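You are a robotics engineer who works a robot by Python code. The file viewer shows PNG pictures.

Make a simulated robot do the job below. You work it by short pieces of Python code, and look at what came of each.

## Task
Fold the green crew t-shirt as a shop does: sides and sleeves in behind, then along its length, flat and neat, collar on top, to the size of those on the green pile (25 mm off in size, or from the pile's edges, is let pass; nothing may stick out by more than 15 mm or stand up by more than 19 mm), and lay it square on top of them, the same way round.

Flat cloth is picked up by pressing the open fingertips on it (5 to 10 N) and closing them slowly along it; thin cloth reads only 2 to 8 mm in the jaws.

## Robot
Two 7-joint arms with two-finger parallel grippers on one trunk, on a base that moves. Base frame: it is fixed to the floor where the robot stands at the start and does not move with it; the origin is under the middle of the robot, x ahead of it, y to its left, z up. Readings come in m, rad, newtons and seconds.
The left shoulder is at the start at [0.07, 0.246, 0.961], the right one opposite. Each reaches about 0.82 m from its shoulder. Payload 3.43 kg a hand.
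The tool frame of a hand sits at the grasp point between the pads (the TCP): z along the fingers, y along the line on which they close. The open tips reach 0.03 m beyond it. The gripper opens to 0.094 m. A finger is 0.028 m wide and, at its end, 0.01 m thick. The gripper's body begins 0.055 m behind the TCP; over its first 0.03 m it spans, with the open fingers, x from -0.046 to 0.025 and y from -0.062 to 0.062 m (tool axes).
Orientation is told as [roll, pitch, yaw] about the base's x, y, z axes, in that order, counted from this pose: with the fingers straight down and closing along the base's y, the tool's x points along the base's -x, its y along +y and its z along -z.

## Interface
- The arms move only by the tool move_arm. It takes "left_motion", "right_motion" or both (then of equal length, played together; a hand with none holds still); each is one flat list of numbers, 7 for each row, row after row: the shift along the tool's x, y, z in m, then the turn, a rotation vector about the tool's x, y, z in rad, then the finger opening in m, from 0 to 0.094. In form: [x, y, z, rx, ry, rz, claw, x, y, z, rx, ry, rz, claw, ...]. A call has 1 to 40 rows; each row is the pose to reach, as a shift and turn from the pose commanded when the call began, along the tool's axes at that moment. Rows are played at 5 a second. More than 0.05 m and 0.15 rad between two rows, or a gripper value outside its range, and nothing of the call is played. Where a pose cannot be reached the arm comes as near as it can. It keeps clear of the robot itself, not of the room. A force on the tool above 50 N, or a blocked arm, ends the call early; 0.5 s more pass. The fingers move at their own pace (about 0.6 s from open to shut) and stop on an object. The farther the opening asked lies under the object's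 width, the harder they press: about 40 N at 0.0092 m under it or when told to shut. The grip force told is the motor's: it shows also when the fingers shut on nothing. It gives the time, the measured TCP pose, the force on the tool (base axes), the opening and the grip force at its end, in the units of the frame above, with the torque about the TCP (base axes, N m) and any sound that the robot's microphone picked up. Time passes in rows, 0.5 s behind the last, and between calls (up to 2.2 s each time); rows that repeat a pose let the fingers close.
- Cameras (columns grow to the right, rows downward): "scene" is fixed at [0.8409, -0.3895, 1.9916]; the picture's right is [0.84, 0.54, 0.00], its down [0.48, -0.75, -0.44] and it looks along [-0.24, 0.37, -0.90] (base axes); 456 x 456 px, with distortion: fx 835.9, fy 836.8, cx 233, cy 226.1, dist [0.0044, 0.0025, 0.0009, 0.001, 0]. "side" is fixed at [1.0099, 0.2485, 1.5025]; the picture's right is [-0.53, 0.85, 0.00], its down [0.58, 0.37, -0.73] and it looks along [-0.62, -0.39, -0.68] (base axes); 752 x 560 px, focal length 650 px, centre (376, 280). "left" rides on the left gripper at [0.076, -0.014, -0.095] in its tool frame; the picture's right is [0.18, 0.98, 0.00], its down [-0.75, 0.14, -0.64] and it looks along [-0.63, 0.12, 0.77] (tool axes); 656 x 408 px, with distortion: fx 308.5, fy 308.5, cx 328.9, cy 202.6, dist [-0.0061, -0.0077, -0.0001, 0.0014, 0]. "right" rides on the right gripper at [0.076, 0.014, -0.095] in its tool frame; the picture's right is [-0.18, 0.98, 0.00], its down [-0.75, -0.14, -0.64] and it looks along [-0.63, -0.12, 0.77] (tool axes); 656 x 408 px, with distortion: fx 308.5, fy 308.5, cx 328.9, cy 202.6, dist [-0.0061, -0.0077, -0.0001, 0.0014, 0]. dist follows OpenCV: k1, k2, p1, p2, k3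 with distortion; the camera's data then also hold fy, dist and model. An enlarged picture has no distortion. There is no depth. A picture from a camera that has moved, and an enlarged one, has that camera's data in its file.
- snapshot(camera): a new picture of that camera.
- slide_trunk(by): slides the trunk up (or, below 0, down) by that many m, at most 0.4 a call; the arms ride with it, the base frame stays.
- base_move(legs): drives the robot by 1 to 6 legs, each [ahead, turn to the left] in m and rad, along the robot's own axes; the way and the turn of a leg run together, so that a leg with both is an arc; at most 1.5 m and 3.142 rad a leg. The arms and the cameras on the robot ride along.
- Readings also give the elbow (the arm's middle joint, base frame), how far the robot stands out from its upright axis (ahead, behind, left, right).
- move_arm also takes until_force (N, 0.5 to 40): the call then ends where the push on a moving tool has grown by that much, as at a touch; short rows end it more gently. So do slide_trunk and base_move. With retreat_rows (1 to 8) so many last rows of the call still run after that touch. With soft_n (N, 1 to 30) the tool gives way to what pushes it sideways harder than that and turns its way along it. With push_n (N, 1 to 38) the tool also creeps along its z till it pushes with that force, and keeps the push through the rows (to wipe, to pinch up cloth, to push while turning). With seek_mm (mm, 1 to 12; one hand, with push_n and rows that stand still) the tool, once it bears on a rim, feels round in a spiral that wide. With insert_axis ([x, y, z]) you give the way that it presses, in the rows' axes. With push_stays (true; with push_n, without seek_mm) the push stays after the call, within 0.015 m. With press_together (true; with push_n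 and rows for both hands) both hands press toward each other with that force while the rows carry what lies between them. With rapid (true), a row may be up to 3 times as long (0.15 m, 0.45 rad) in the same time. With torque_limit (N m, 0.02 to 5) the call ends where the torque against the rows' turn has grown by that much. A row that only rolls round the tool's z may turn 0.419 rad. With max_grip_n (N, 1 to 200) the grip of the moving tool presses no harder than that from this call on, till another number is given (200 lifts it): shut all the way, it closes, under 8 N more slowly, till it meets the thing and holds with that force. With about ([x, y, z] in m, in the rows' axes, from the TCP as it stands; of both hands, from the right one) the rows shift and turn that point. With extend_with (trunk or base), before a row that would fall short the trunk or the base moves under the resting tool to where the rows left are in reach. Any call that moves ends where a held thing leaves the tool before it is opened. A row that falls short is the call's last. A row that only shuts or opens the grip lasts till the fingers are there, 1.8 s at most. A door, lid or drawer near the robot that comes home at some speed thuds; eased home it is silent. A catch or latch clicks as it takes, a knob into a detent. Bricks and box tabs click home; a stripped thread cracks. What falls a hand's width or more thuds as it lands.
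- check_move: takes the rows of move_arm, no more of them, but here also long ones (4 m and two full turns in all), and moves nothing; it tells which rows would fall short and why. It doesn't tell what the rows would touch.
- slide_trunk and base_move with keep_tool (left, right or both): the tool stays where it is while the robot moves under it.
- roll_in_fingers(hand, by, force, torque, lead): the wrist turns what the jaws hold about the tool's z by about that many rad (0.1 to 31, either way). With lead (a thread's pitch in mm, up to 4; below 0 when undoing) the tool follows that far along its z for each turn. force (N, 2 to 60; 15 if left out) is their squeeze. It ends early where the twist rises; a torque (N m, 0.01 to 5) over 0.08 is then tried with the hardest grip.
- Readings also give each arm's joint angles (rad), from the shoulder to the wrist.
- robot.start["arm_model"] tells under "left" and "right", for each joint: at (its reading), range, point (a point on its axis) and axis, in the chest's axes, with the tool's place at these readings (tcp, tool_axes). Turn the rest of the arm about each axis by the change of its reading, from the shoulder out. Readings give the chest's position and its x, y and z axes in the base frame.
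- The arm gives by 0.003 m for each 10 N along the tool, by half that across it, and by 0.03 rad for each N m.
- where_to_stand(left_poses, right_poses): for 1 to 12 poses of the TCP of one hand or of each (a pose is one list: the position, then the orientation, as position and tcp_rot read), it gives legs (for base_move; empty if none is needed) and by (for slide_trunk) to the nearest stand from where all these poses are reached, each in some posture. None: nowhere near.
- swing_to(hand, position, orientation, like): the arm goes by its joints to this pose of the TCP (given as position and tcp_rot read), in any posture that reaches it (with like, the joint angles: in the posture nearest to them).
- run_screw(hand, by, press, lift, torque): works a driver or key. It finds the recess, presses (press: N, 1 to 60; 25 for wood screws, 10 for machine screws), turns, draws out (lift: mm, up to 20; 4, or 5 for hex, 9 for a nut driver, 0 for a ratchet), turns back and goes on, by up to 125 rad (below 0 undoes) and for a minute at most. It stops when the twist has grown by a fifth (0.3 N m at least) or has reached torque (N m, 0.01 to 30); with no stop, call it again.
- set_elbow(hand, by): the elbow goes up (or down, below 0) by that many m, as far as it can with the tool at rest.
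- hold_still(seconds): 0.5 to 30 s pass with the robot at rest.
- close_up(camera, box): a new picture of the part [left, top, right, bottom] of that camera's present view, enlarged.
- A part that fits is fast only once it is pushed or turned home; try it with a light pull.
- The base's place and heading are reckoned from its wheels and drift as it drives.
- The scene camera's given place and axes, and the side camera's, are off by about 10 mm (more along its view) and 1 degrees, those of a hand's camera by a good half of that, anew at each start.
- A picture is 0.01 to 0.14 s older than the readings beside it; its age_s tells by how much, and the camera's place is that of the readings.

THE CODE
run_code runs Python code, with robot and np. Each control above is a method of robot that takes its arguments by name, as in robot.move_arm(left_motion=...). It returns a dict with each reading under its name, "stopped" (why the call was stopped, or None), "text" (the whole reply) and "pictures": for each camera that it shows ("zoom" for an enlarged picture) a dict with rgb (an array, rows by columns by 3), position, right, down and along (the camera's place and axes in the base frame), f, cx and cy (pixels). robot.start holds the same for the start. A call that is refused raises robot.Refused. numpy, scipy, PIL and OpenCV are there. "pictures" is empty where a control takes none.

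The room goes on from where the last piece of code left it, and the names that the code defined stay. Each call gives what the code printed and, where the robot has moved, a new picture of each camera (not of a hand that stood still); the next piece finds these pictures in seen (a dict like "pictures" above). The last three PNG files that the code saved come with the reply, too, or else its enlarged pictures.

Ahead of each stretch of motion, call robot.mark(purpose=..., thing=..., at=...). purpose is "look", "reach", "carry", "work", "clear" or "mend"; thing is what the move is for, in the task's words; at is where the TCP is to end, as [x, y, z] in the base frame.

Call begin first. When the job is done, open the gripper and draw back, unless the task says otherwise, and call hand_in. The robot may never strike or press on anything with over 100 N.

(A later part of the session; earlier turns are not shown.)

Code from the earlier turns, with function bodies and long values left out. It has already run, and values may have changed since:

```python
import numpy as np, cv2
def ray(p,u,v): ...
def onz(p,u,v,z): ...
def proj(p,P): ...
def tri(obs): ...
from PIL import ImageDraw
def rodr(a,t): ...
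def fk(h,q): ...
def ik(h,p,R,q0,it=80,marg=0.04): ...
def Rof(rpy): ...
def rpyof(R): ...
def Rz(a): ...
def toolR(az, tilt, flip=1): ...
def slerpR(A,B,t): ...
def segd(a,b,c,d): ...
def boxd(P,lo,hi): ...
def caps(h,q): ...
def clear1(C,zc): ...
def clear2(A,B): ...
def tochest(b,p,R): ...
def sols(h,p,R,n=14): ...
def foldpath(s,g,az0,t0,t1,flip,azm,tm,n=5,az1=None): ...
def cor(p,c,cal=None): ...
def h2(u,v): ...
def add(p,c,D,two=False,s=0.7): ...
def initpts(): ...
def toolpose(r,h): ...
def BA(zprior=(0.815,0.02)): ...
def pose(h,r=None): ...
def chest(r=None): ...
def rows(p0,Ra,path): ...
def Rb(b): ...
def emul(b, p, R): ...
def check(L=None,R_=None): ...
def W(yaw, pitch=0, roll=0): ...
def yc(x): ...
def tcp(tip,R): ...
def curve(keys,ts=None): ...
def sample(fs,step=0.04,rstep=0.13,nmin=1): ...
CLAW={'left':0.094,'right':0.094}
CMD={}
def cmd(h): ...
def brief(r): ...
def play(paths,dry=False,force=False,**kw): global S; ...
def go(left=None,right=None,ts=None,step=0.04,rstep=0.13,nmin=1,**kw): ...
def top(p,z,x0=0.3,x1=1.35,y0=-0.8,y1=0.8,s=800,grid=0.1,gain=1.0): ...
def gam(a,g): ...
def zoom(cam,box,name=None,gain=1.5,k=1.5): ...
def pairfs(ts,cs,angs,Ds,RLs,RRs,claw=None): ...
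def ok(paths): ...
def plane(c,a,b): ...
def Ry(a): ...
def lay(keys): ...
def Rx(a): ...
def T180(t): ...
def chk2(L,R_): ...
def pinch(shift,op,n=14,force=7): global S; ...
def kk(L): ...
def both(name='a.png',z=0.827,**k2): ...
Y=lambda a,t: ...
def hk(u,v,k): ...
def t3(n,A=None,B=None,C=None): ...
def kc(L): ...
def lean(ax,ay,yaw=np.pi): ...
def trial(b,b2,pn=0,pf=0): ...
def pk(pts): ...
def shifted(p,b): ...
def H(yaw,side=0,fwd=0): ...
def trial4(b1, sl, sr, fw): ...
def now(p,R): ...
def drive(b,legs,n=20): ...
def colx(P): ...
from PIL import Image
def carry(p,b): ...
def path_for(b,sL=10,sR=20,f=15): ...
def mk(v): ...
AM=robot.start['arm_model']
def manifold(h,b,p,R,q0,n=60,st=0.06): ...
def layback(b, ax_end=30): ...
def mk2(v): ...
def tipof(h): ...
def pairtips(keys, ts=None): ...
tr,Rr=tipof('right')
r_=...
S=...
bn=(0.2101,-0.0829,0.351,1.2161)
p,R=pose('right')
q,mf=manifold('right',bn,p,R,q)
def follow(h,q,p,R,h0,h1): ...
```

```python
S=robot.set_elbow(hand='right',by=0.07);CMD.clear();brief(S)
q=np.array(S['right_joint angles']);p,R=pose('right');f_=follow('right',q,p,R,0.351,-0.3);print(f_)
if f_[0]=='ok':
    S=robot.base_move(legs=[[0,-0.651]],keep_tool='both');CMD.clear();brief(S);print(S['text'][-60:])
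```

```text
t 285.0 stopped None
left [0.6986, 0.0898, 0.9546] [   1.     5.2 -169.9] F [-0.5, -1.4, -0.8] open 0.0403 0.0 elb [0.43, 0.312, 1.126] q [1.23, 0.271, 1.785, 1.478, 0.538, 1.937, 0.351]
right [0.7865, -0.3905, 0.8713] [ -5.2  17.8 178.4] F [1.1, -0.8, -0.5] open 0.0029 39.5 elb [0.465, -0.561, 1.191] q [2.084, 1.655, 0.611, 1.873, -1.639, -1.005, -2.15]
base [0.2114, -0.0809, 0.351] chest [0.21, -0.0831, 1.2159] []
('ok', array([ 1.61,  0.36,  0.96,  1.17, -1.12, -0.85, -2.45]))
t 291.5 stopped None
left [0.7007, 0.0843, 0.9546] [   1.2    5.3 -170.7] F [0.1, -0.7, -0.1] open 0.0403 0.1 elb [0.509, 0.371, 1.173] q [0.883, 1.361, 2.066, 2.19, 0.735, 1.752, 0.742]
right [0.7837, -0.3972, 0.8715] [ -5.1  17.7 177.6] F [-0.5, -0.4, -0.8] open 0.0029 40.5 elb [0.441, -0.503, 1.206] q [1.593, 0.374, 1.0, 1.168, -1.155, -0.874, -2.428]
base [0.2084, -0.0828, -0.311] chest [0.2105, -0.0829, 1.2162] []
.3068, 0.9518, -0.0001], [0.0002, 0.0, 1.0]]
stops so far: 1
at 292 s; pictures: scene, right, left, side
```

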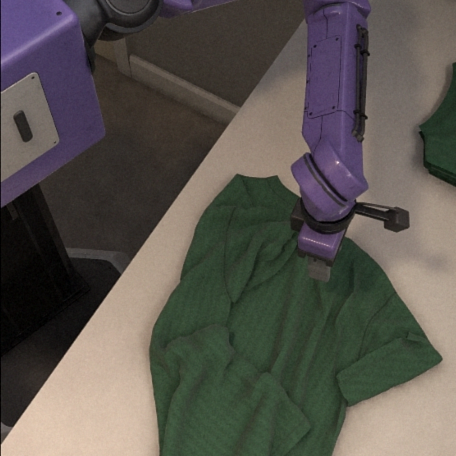

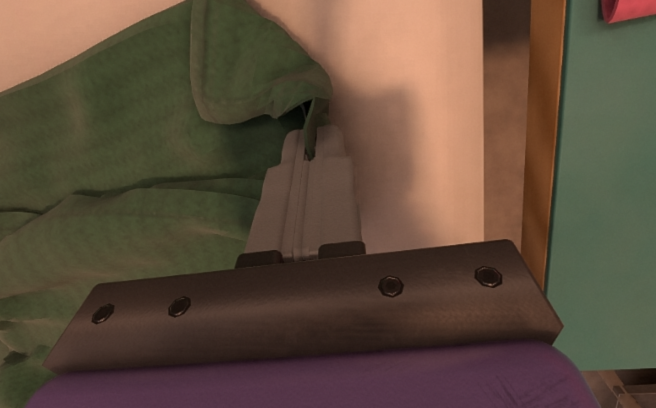

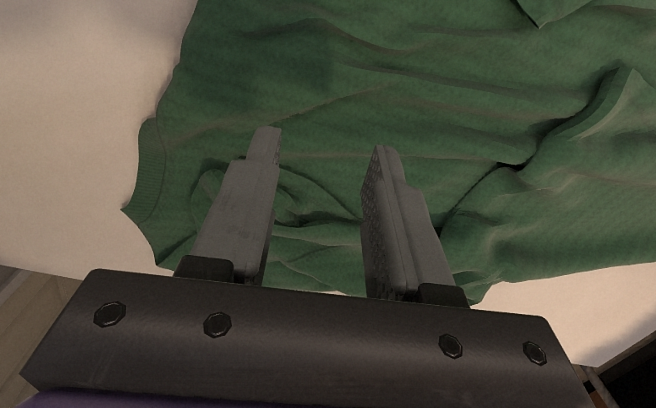

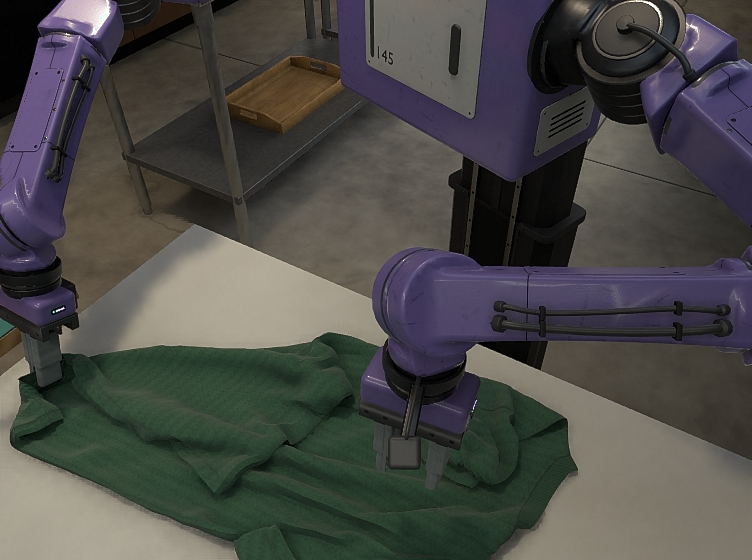

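```python
za=zoom('side',[170,410,330,540],'za.png',2.2,1.4)
zb=zoom('scene',[225,340,345,456],'zb.png',2.1,1.8)
ps=cor(robot.snapshot(camera='side')['pictures']['side'],'side')
zt=cor(robot.close_up(camera='side',box=[360,430,460,505])['pictures']['zoom'],'side')
def marks(pic,pts,name,gain=2.0,k=1.4):
    im=Image.fromarray(gam(pic['rgb'],gain));im=im.resize((int(im.width*k),int(im.height*k)),Image.LANCZOS);dd=ImageDraw.Draw(im)
    for P in pts:
        u,v=proj(pic,np.array(P,float));u=(u+.5)*k-.5;v=(v+.5)*k-.5;dd.ellipse([u-3,v-3,u+3,v+3],outline=(255,0,0))
    im.save(name)
def tipcorners(h):
    p,R=pose(h);w=S[h+'_opening']/2
    return [p+R@np.array([a,s*w,0.03]) for a in(-0.014,0.014) for s in(-1,1)]
marks(zt,tipcorners('left'),'zt.png')
```

```text
at 292 s; pictures: za.png, zb.png, zt.png
```

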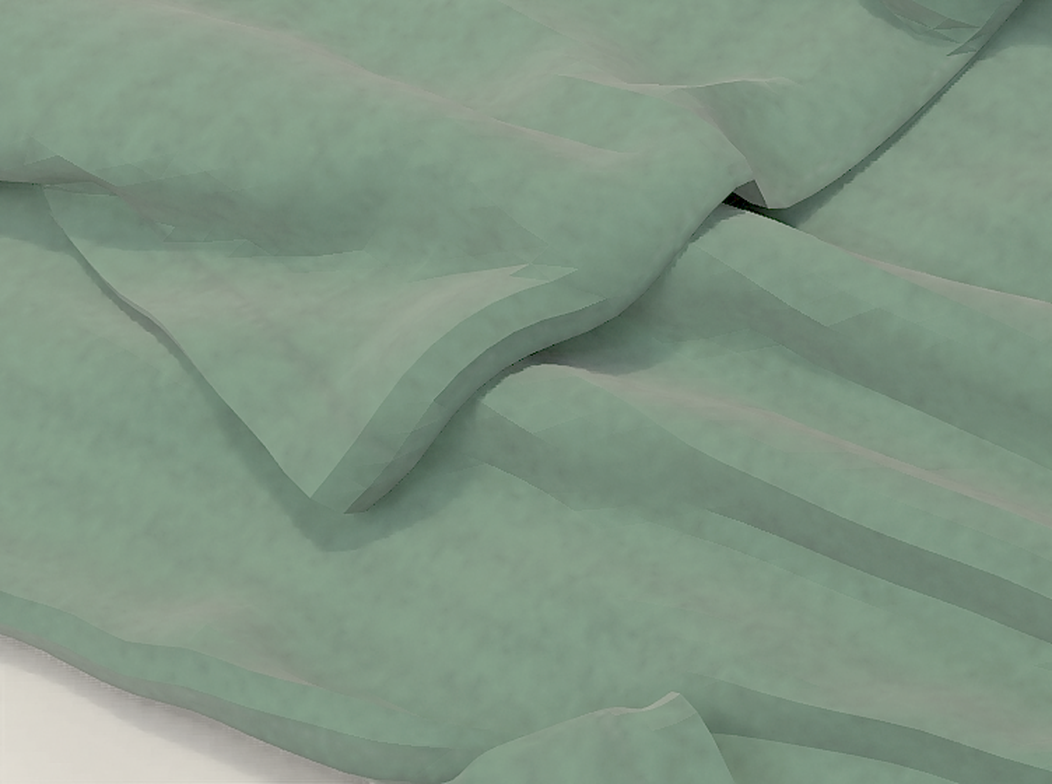

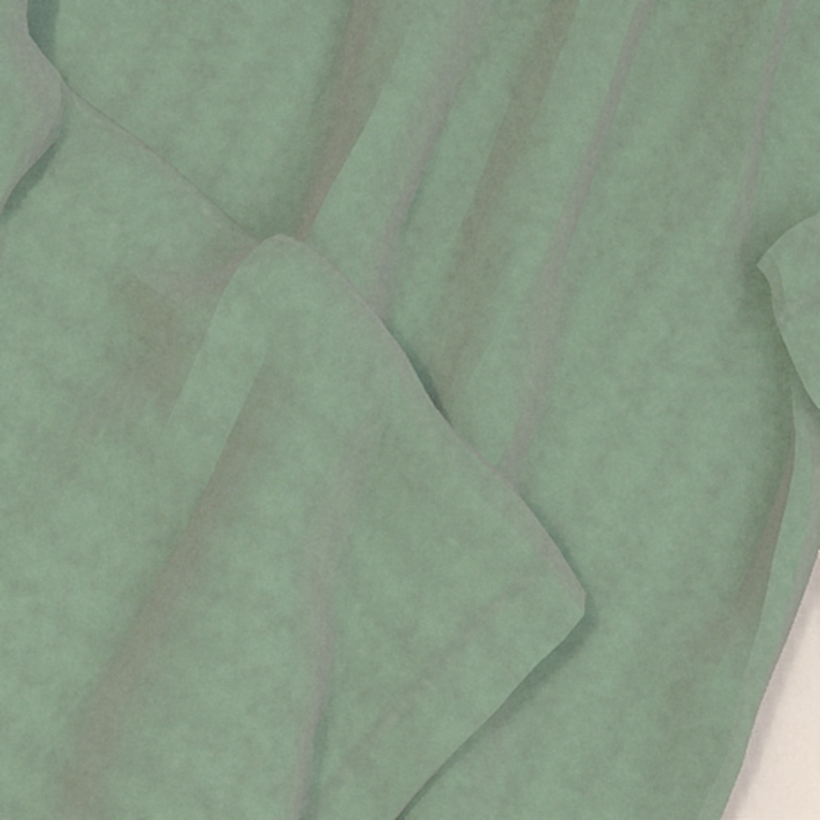

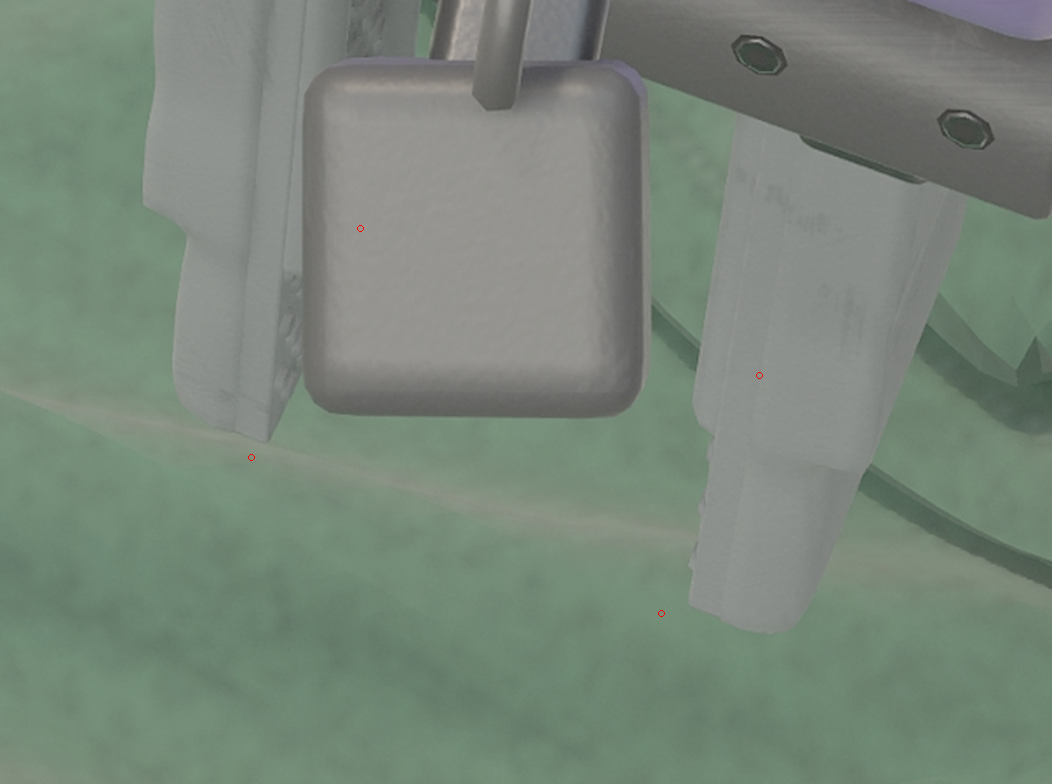

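```python
A=cor(za,'side');B=cor(zb,'scene')
for n,a,b_ in [('corner',(345,513),(586,603)),('corner top',(312,497),(583,622)),('hem edge',(165,335),(420,795)),('ridge',(520,368),(510,470)),('fold',(752,182),(280,237))]:
    P,e=tri([(A,*hk(*a,1.4)),(B,*hk(*b_,1.8))]);print(n,P.round(4),e)
k3=dict(x0=0.68,x1=0.84,y0=-0.18,y1=-0.02,s=4000,grid=0.02,gain=2.1)
ims=[top(B,0.833,**k3),top(A,0.833,**k3)]
I=Image.new('RGB',(ims[0].width*2,ims[0].height));[I.paste(m,(i*m.width,0)) for i,m in enumerate(ims)];I.save('a.png')
```

```text
corner [ 0.7895 -0.1052  0.8281] [0.0005, 0.0005]
corner top [ 0.7914 -0.1101  0.8326] [0.0002, 0.0002]
hem edge [ 0.7805 -0.1572  0.8317] [0.0001, 0.0001]
ridge [ 0.7595 -0.0912  0.8422] [0.0051, 0.0051]
fold [ 0.7002 -0.0765  0.8436] [0.0007, 0.0007]
at 292 s; pictures: a.png
```

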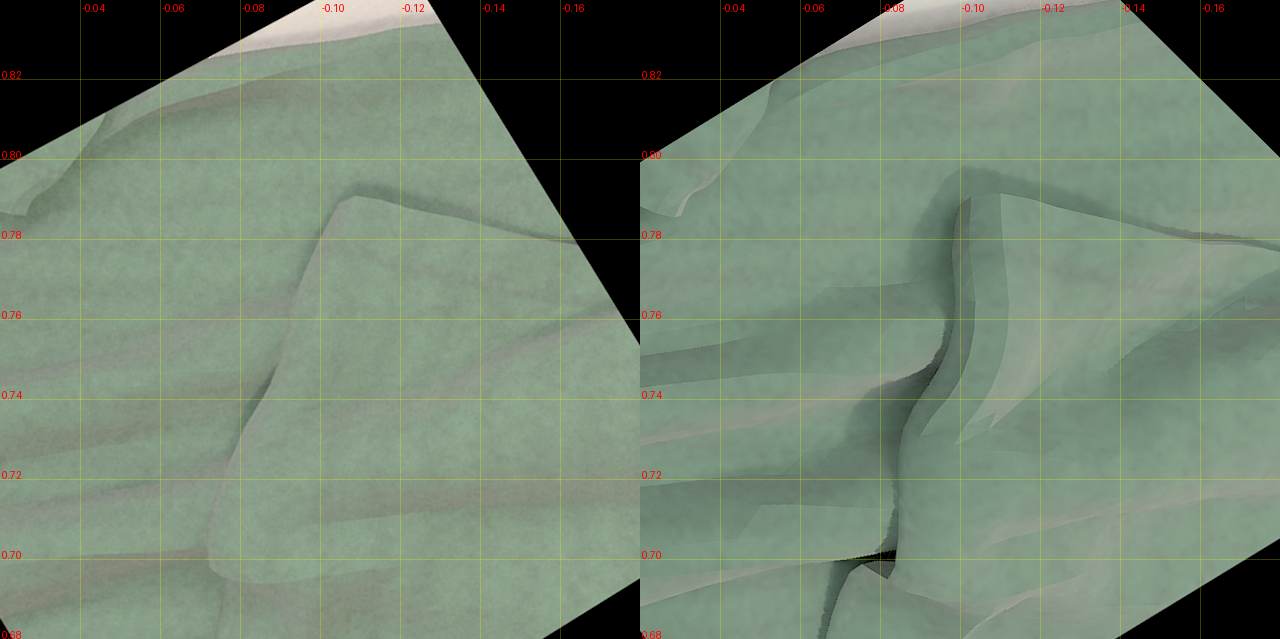

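```python
RL=H(182,-2,1)
GL=np.array([0.786,-0.1135,0.8275]);CLAW['left']=0.04
robot.mark(purpose='reach',thing='near hem corner of the green t-shirt',at=[0.786,-0.112,0.858])
go(left=kc([([0.765,-0.06,0.90],H(184,-1,2),0.044),(GL+[0,0,0.025],RL,0.046),(GL,RL,0.046)]),ts=[0,.5,.8,1],step=0.028)
zl=zoom('left',[210,40,430,220],'zl.png',2.3,1.5)
za=zoom('side',[160,430,290,530],'za.png',2.2,1.4)
```

```text
11 rows
t 294.5 stopped None
left [0.7856, -0.1127, 0.8576] [   2.    1. -178.] F [-1.0, -1.3, 0.1] open 0.0461 0.0 elb [0.607, 0.178, 1.085] q [1.011, 0.538, 1.895, 1.388, 0.559, 1.758, 0.59]
right [0.7838, -0.3971, 0.8716] [ -5.1  17.8 177.6] F [-0.7, -0.9, -0.6] open 0.0029 40.1 elb [0.441, -0.503, 1.206] q [1.593, 0.374, 1.0, 1.168, -1.155, -0.874, -2.428]
base [0.2084, -0.0828, -0.311] chest [0.2104, -0.083, 1.2163] []
at 295 s; pictures: scene, left, side, zl.png, za.png
```

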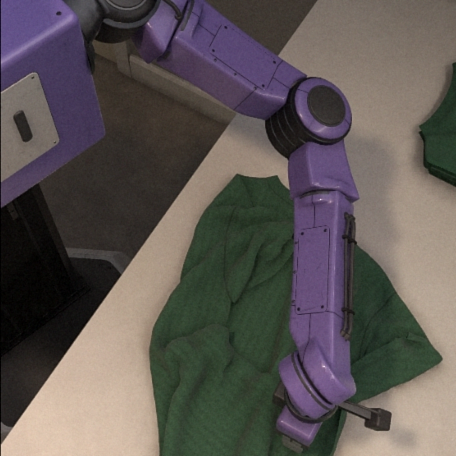

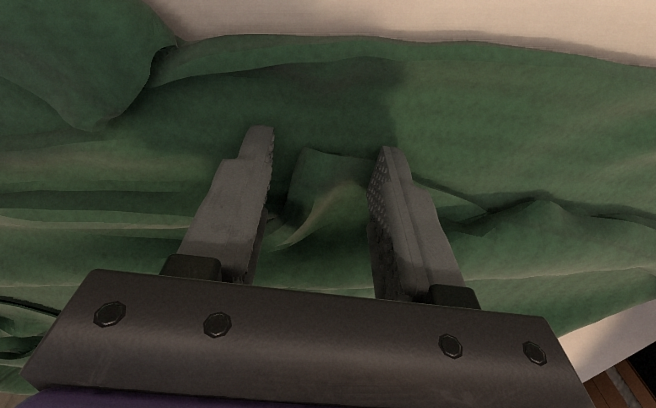

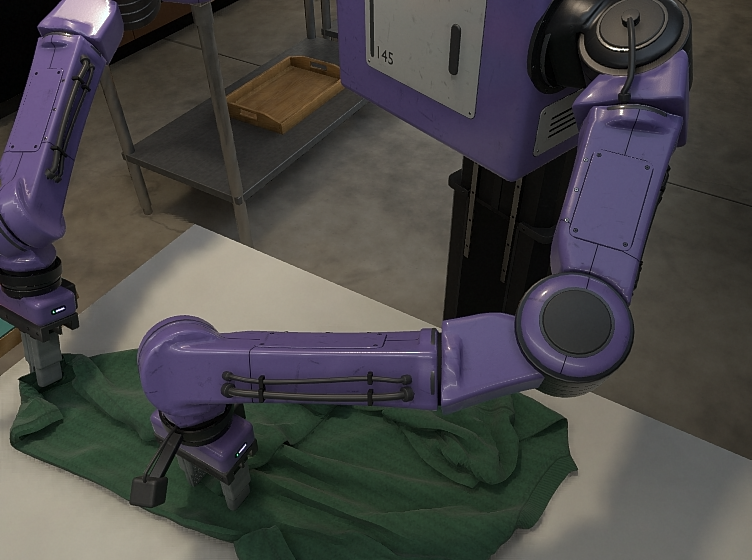

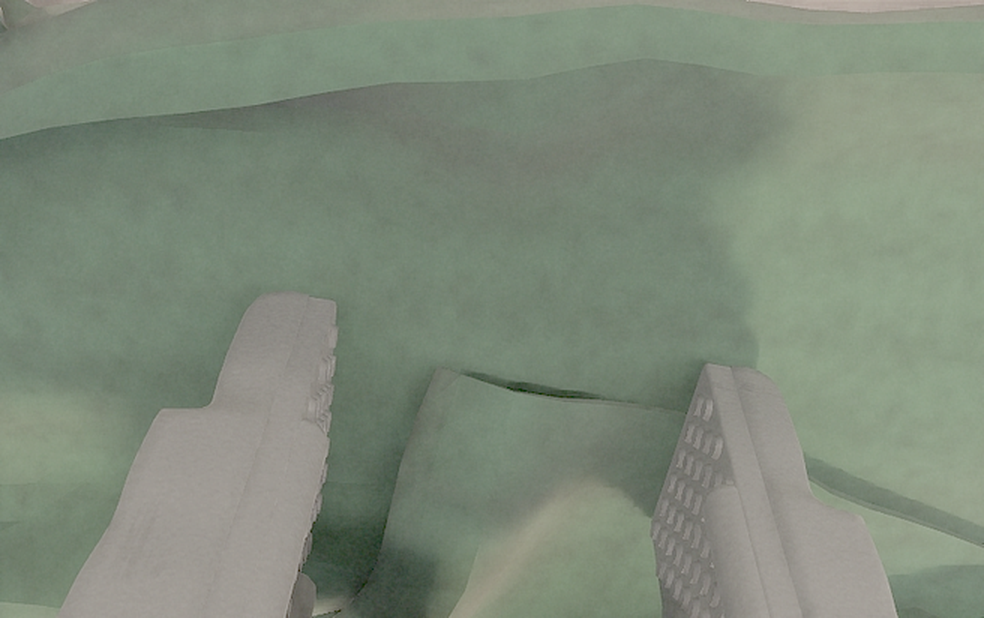

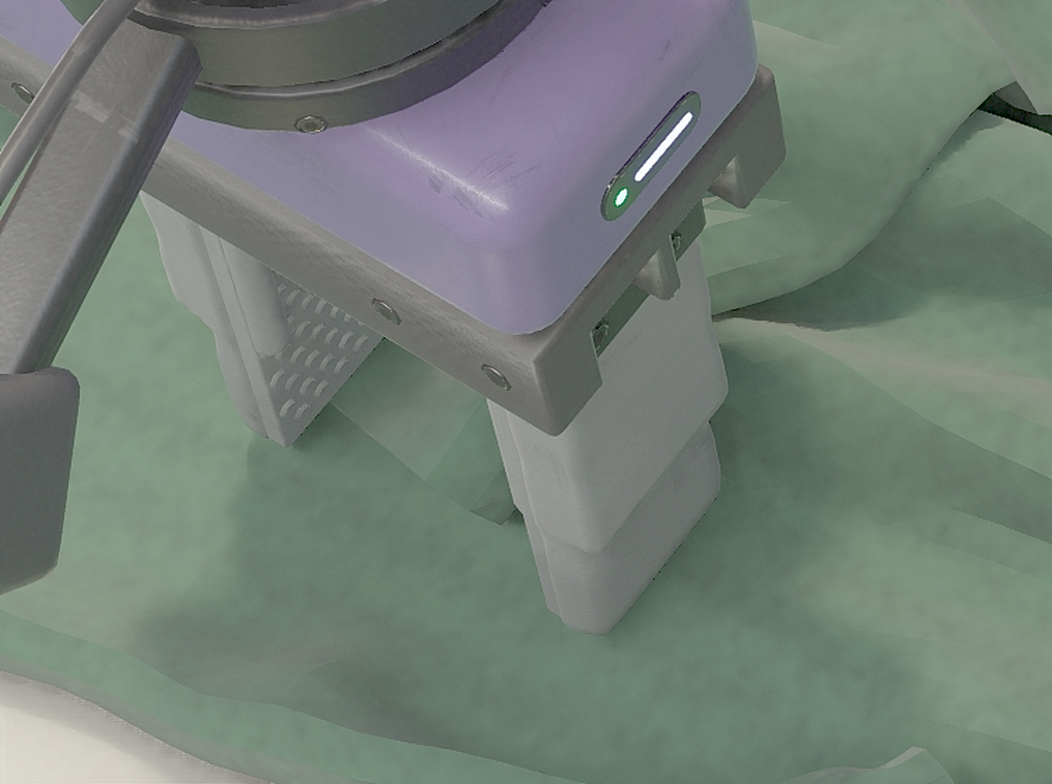

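```python
n=10;path=[]
for i in range(1,n+3):
    f=min(1,i/n);g=min(1,(i+1)/n)
    path.append((tcp(GL+np.array([0,-0.017*g,-0.0012]),RL),RL,0.046*(1-f)))
for dz,dx in((0.006,0.0),(0.02,-0.003),(0.04,-0.01),(0.06,-0.02)):
    path.append((tcp(GL+[dx,-0.017+dx*0.5,dz],RL),RL,0))
robot.mark(purpose='mend',thing='near hem corner of the green t-shirt: pinch it up',at=[0.766,-0.14,0.917])
play({'left':path})
zl=zoom('left',[150,0,490,240],'zl.png',2.3,1.5)
za=zoom('side',[130,400,330,560],'za.png',2.2,1.4)
```

```text
16 rows
t 303.7 stopped None
left [0.7656, -0.1396, 0.9175] [   2.1    1.  -178.1] F [-0.9, -0.8, 0.1] open 0.0043 5.9 elb [0.618, 0.171, 1.106] q [1.103, 0.524, 1.894, 1.497, 0.545, 1.911, 0.628]
right [0.7839, -0.3971, 0.8714] [ -5.1  17.8 177.6] F [-0.6, -0.8, -0.7] open 0.0029 40.3 elb [0.442, -0.503, 1.207] q [1.592, 0.374, 1.0, 1.168, -1.155, -0.874, -2.428]
base [0.2084, -0.0828, -0.311] chest [0.2106, -0.083, 1.2167] []
at 304 s; pictures: scene, left, side, zl.png, za.png
```

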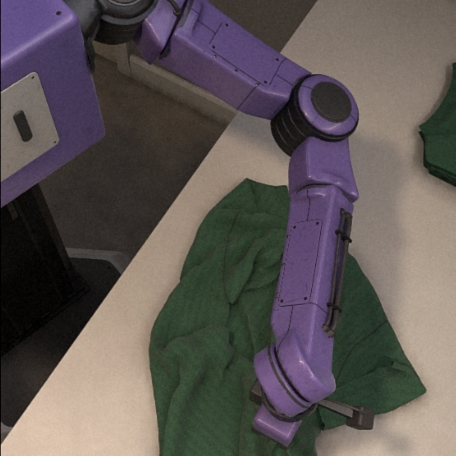

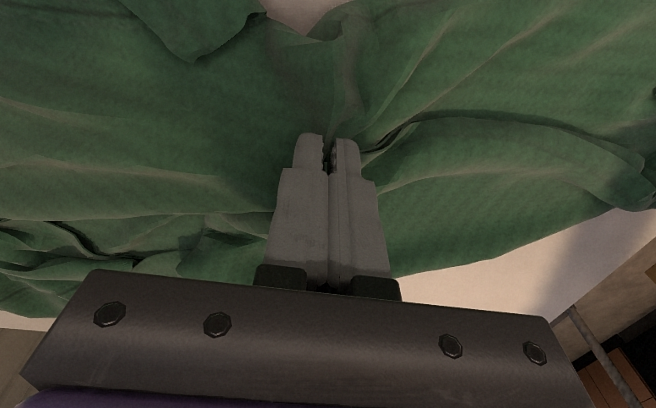

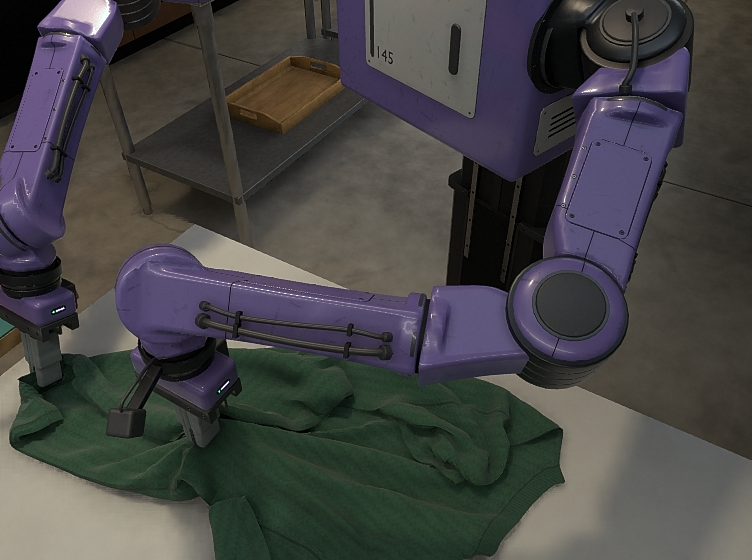

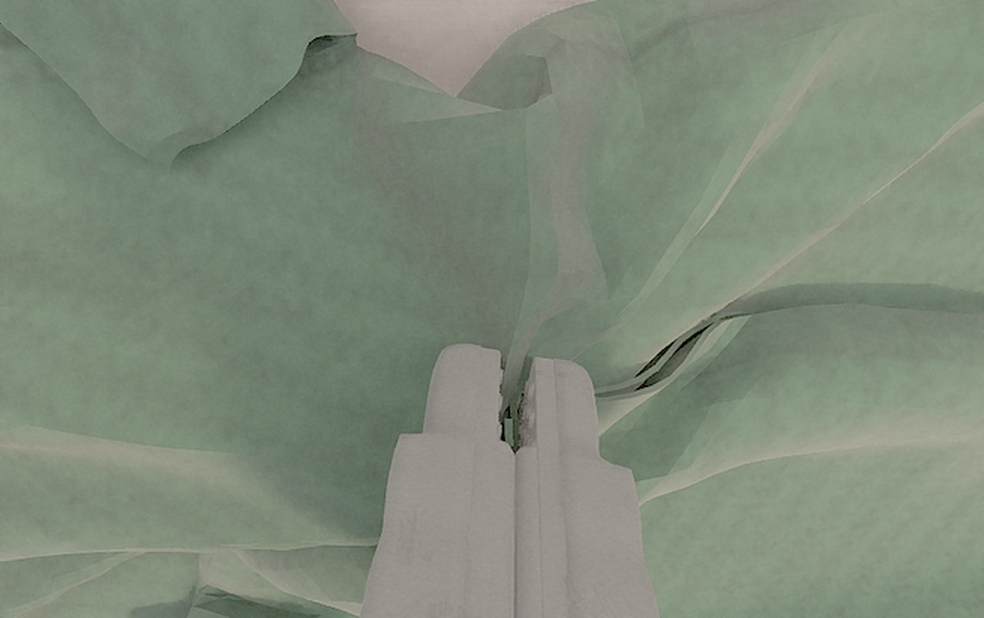

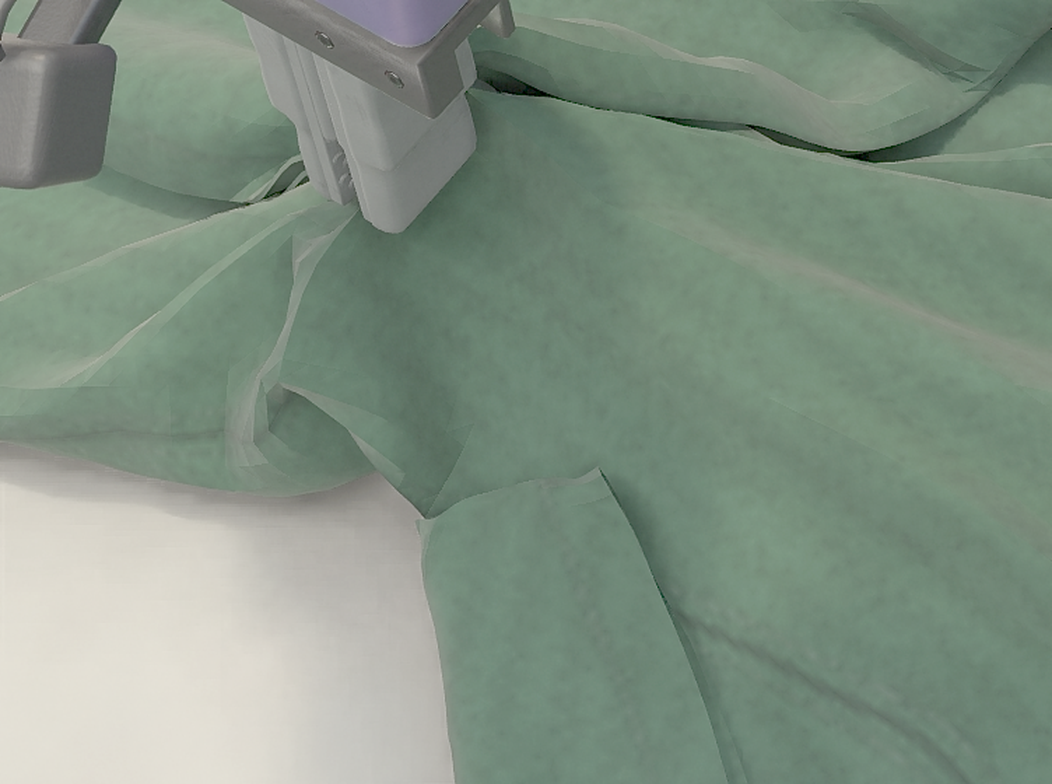

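```python
brief(S)
zl=zoom('left',[285,115,395,195],'zl.png',2.6,1.5)
za=zoom('side',[165,410,235,465],'za.png',2.4,1.3)
```

```text
t 303.7 stopped None
left [0.7656, -0.1396, 0.9175] [   2.1    1.  -178.1] F [-0.9, -0.8, 0.1] open 0.0043 5.9 elb [0.618, 0.171, 1.106] q [1.103, 0.524, 1.894, 1.497, 0.545, 1.911, 0.628]
right [0.7839, -0.3971, 0.8714] [ -5.1  17.8 177.6] F [-0.6, -0.8, -0.7] open 0.0029 40.3 elb [0.442, -0.503, 1.207] q [1.592, 0.374, 1.0, 1.168, -1.155, -0.874, -2.428]
base [0.2084, -0.0828, -0.311] chest [0.2106, -0.083, 1.2167] []
at 304 s; pictures: zl.png, za.png
```

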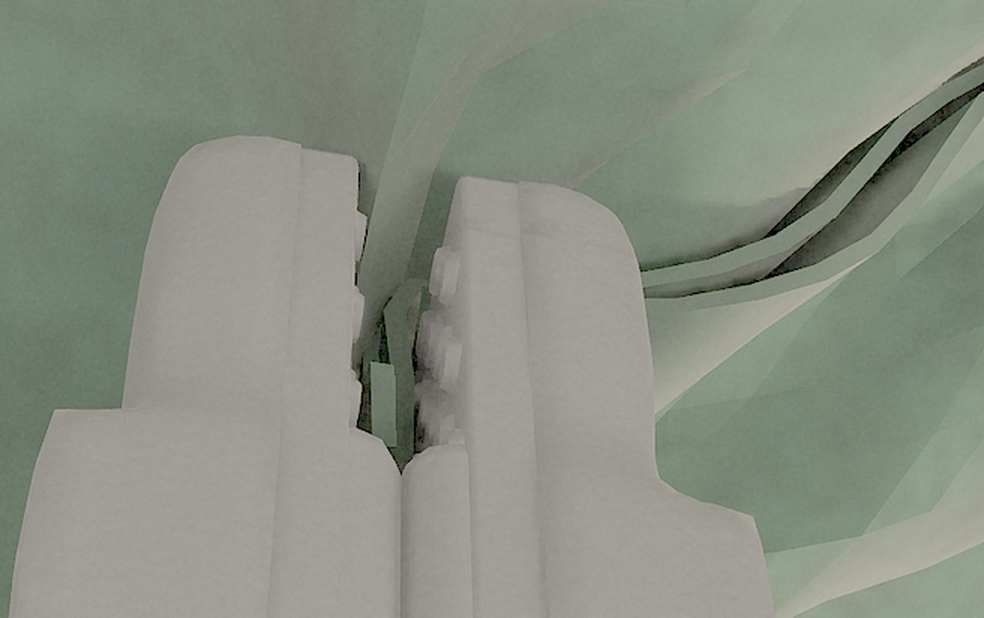

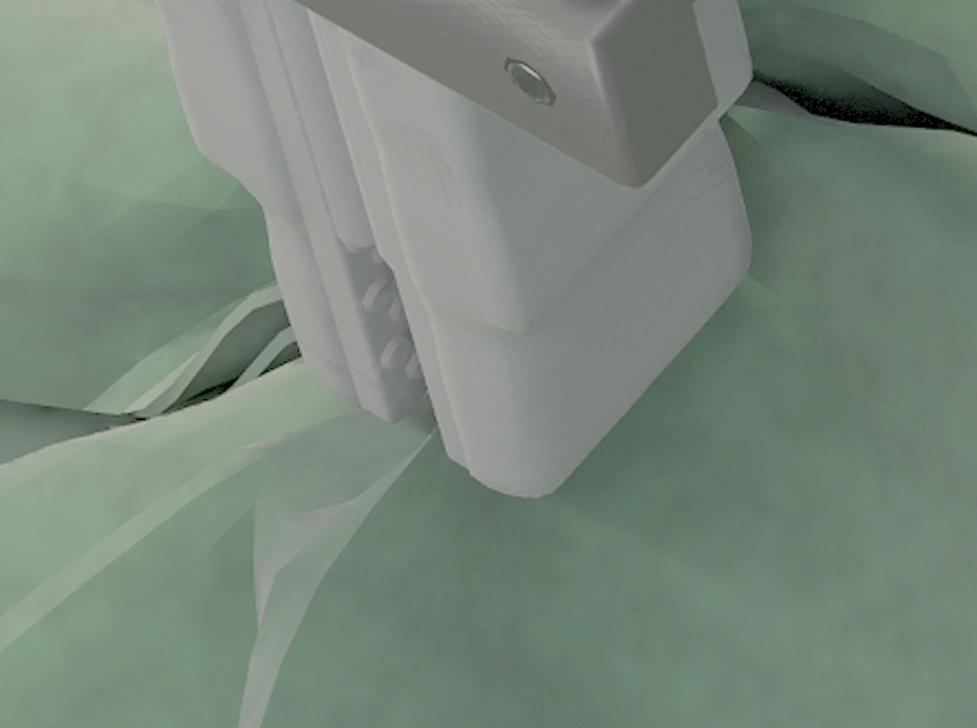

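```python
tl,Rl=tipof('left')
f_=curve([(tcp(tl,Rl),Rl,0),(tcp([0.755,-0.10,0.975],Rl),Rl,0)])
robot.mark(purpose='mend',thing='green t-shirt: slip the back panel out of the left grip',at=[0.755,-0.10,1.005])
play({'left':[f_(t) for t in [0.03,0.15,0.3,0.45,0.6,0.74,0.87,1,1]]},max_grip_n=2)
zl=zoom('left',[150,0,490,240],'zl.png',2.3,1.5)
za=zoom('side',[100,350,380,560],'za.png',2.2,1.4)
```

```text
9 rows
t 306.2 stopped None
left [0.7549, -0.0992, 1.0047] [   1.8    0.8 -178. ] F [-0.7, -2.6, -1.7] open 0.0046 4.3 elb [0.623, 0.214, 1.15] q [1.25, 0.691, 1.908, 1.698, 0.627, 2.086, 0.586]
right [0.7837, -0.3968, 0.8717] [ -5.2  17.7 177.6] F [-0.7, 0.7, -0.1] open 0.0029 40.1 elb [0.441, -0.503, 1.207] q [1.592, 0.375, 1.002, 1.168, -1.154, -0.874, -2.429]
base [0.2084, -0.0828, -0.311] chest [0.2105, -0.0831, 1.2167] []
at 306 s; pictures: scene, left, side, zl.png, za.png
```

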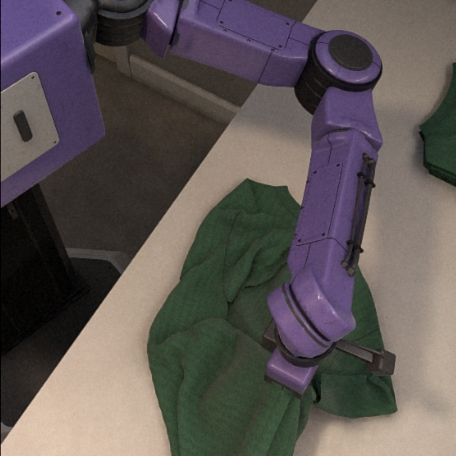

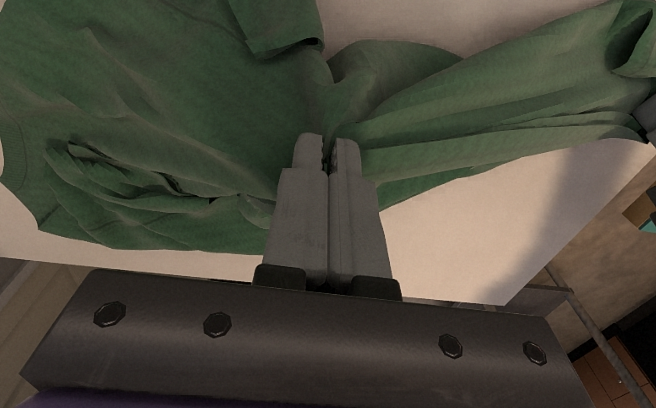

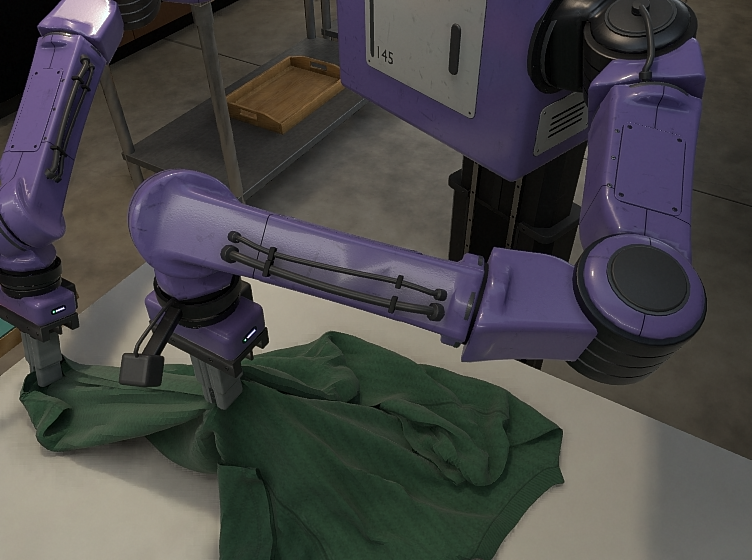

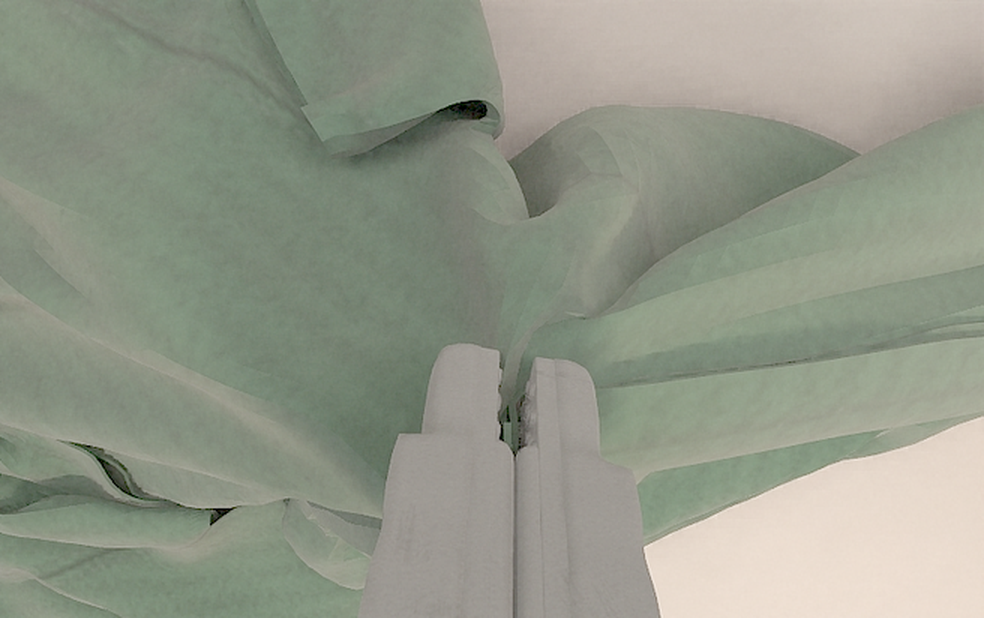

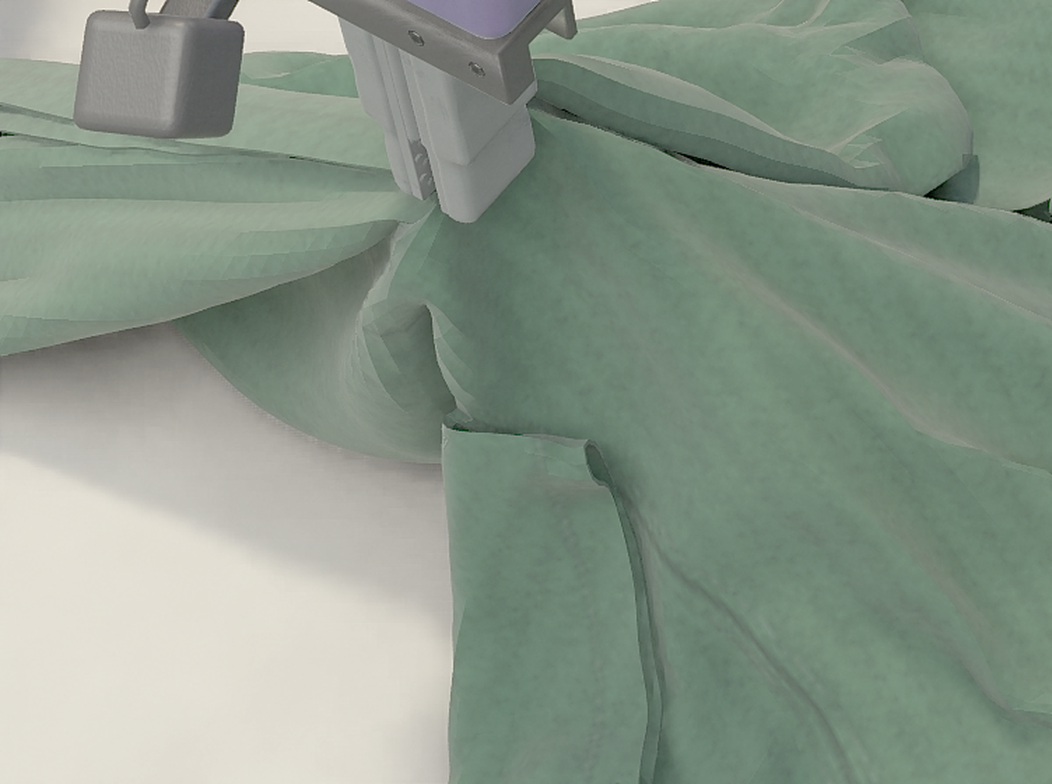

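```python
tl,Rl=tipof('left')
f_=curve([(tcp(tl,Rl),Rl,0),(tcp([0.752,-0.072,1.008],Rl),Rl,0)])
play({'left':[f_(t) for t in [0.17,0.34,0.5,0.67,0.84,1,1]]},max_grip_n=1)
zl=zoom('left',[150,0,490,240],'zl.png',2.3,1.5)
za=zoom('side',[100,350,380,560],'za.png',2.2,1.4)
```

```text
7 rows
t 308.7 stopped None
left [0.7514, -0.0713, 1.0373] [   2.1    0.9 -178. ] F [-1.0, -4.8, -2.0] open 0.0035 5.2 elb [0.618, 0.239, 1.167] q [1.304, 0.785, 1.923, 1.778, 0.67, 2.14, 0.55]
right [0.7839, -0.396, 0.8721] [ -5.4  17.7 177.4] F [-0.2, 2.7, 1.2] open 0.0032 40.4 elb [0.441, -0.503, 1.207] q [1.592, 0.374, 1.004, 1.168, -1.152, -0.874, -2.428]
base [0.2084, -0.0828, -0.311] chest [0.2106, -0.0829, 1.2167] []
at 309 s; pictures: scene, left, side, zl.png, za.png
```

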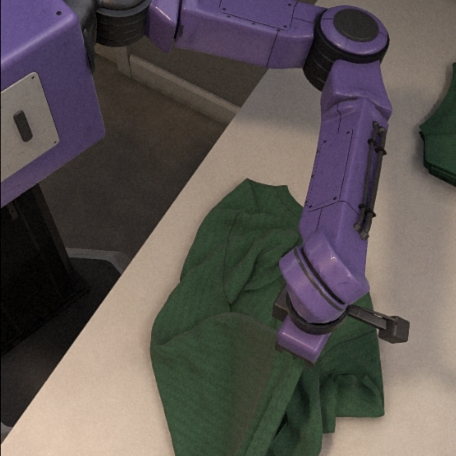

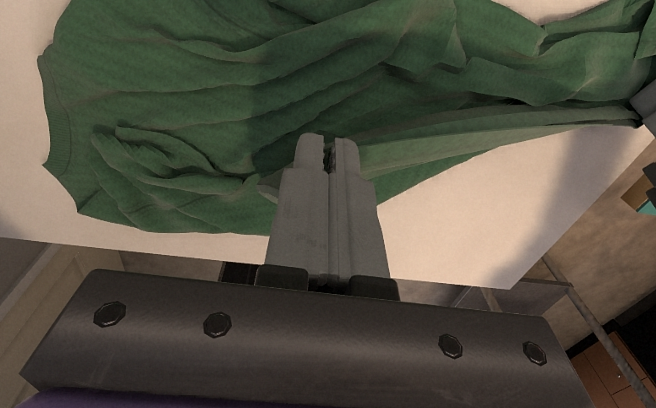

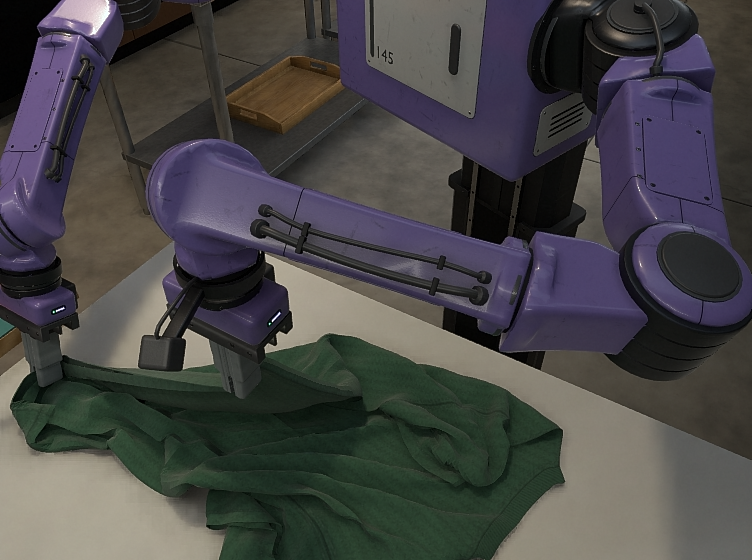

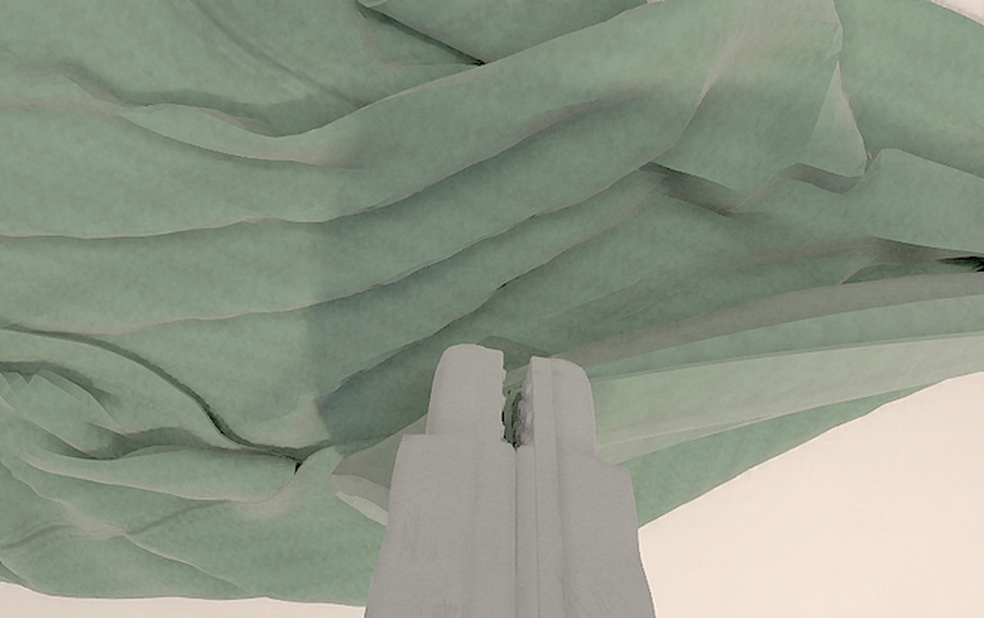

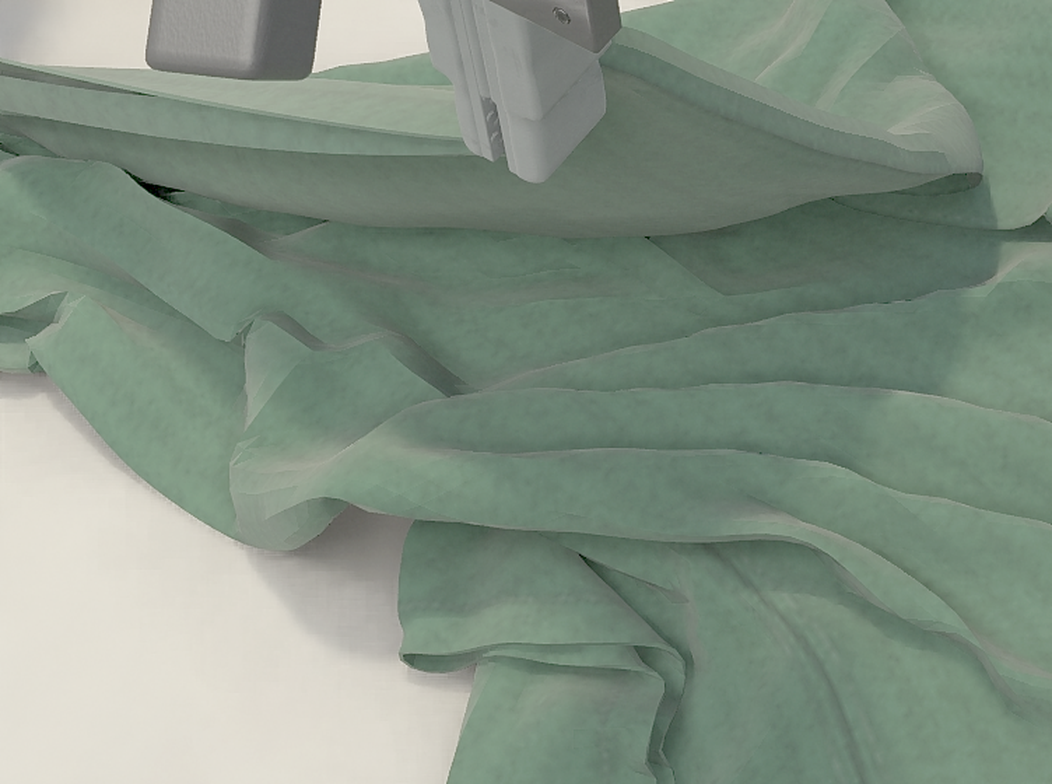

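```python
Lk=kk([([0.70,-0.14,1.03],H(182,-4,1)),([0.60,-0.27,1.04],H(181,-14,0)),([0.535,-0.40,0.99],H(180,-22,0)),([0.48,-0.41,0.91],H(180,-24,0)),([0.45,-0.405,0.885],H(180,-24,0))])
Rk=kk([([0.80,-0.40,0.90],H(180,5,19)),([0.85,-0.405,0.97],H(180,5,24)),([0.862,-0.41,0.98],H(180,5,26)),([0.81,-0.41,0.875],H(180,8,20)),([0.775,-0.405,0.832],H(180,10,14))])
fs={h:curve([(*cmd(h),0)]+k,[0,.17,.42,.65,.87,1]) for h,k in(('left',Lk),('right',Rk))}
pp=sample(fs,0.028,0.1)
print([round(np.linalg.norm(a[0]+0.03*a[1][:,2]-b_[0]-0.03*b_[1][:,2]),3) for a,b_ in zip(pp['left'],pp['right'])])
robot.mark(purpose='mend',thing='hem of the green t-shirt: spread it flat',at=[0.61,-0.40,0.89])
play(pp,max_grip_n=200)
both('a.png',0.83,x0=0.40,x1=1.0,y0=-0.5,y1=0.3,s=1250)
```

```text
[np.float64(0.354), np.float64(0.336), np.float64(0.318), np.float64(0.302), np.float64(0.29), np.float64(0.283), np.float64(0.282), np.float64(0.285), np.float64(0.29), np.float64(0.294), np.float64(0.297), np.float64(0.3), np.float64(0.305), np.float64(0.313), np.float64(0.326), np.float64(0.336), np.float64(0.336), np.float64(0.334), np.float64(0.332), np.float64(0.332), np.float64(0.33), np.float64(0.329)]
22 rows
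t 313.9 stopped None
left [0.4498, -0.393, 0.9125] [ 2.4e+01 -1.0e-01  1.8e+02] F [0.0, -1.0, 0.2] open 0.0026 40.0 elb [0.536, 0.004, 1.029] q [0.833, -0.119, 1.73, 1.62, 0.188, 1.681, 1.386]
right [0.7677, -0.4113, 0.8609] [-10.1  14.1 177.7] F [0.5, -0.1, 2.0] open 0.0029 40.1 elb [0.43, -0.517, 1.193] q [1.538, 0.438, 1.063, 1.14, -1.019, -0.927, -2.592]
base [0.2084, -0.0828, -0.311] chest [0.2101, -0.0829, 1.2167] []
at 314 s; pictures: scene, right, left, side, a.png
```

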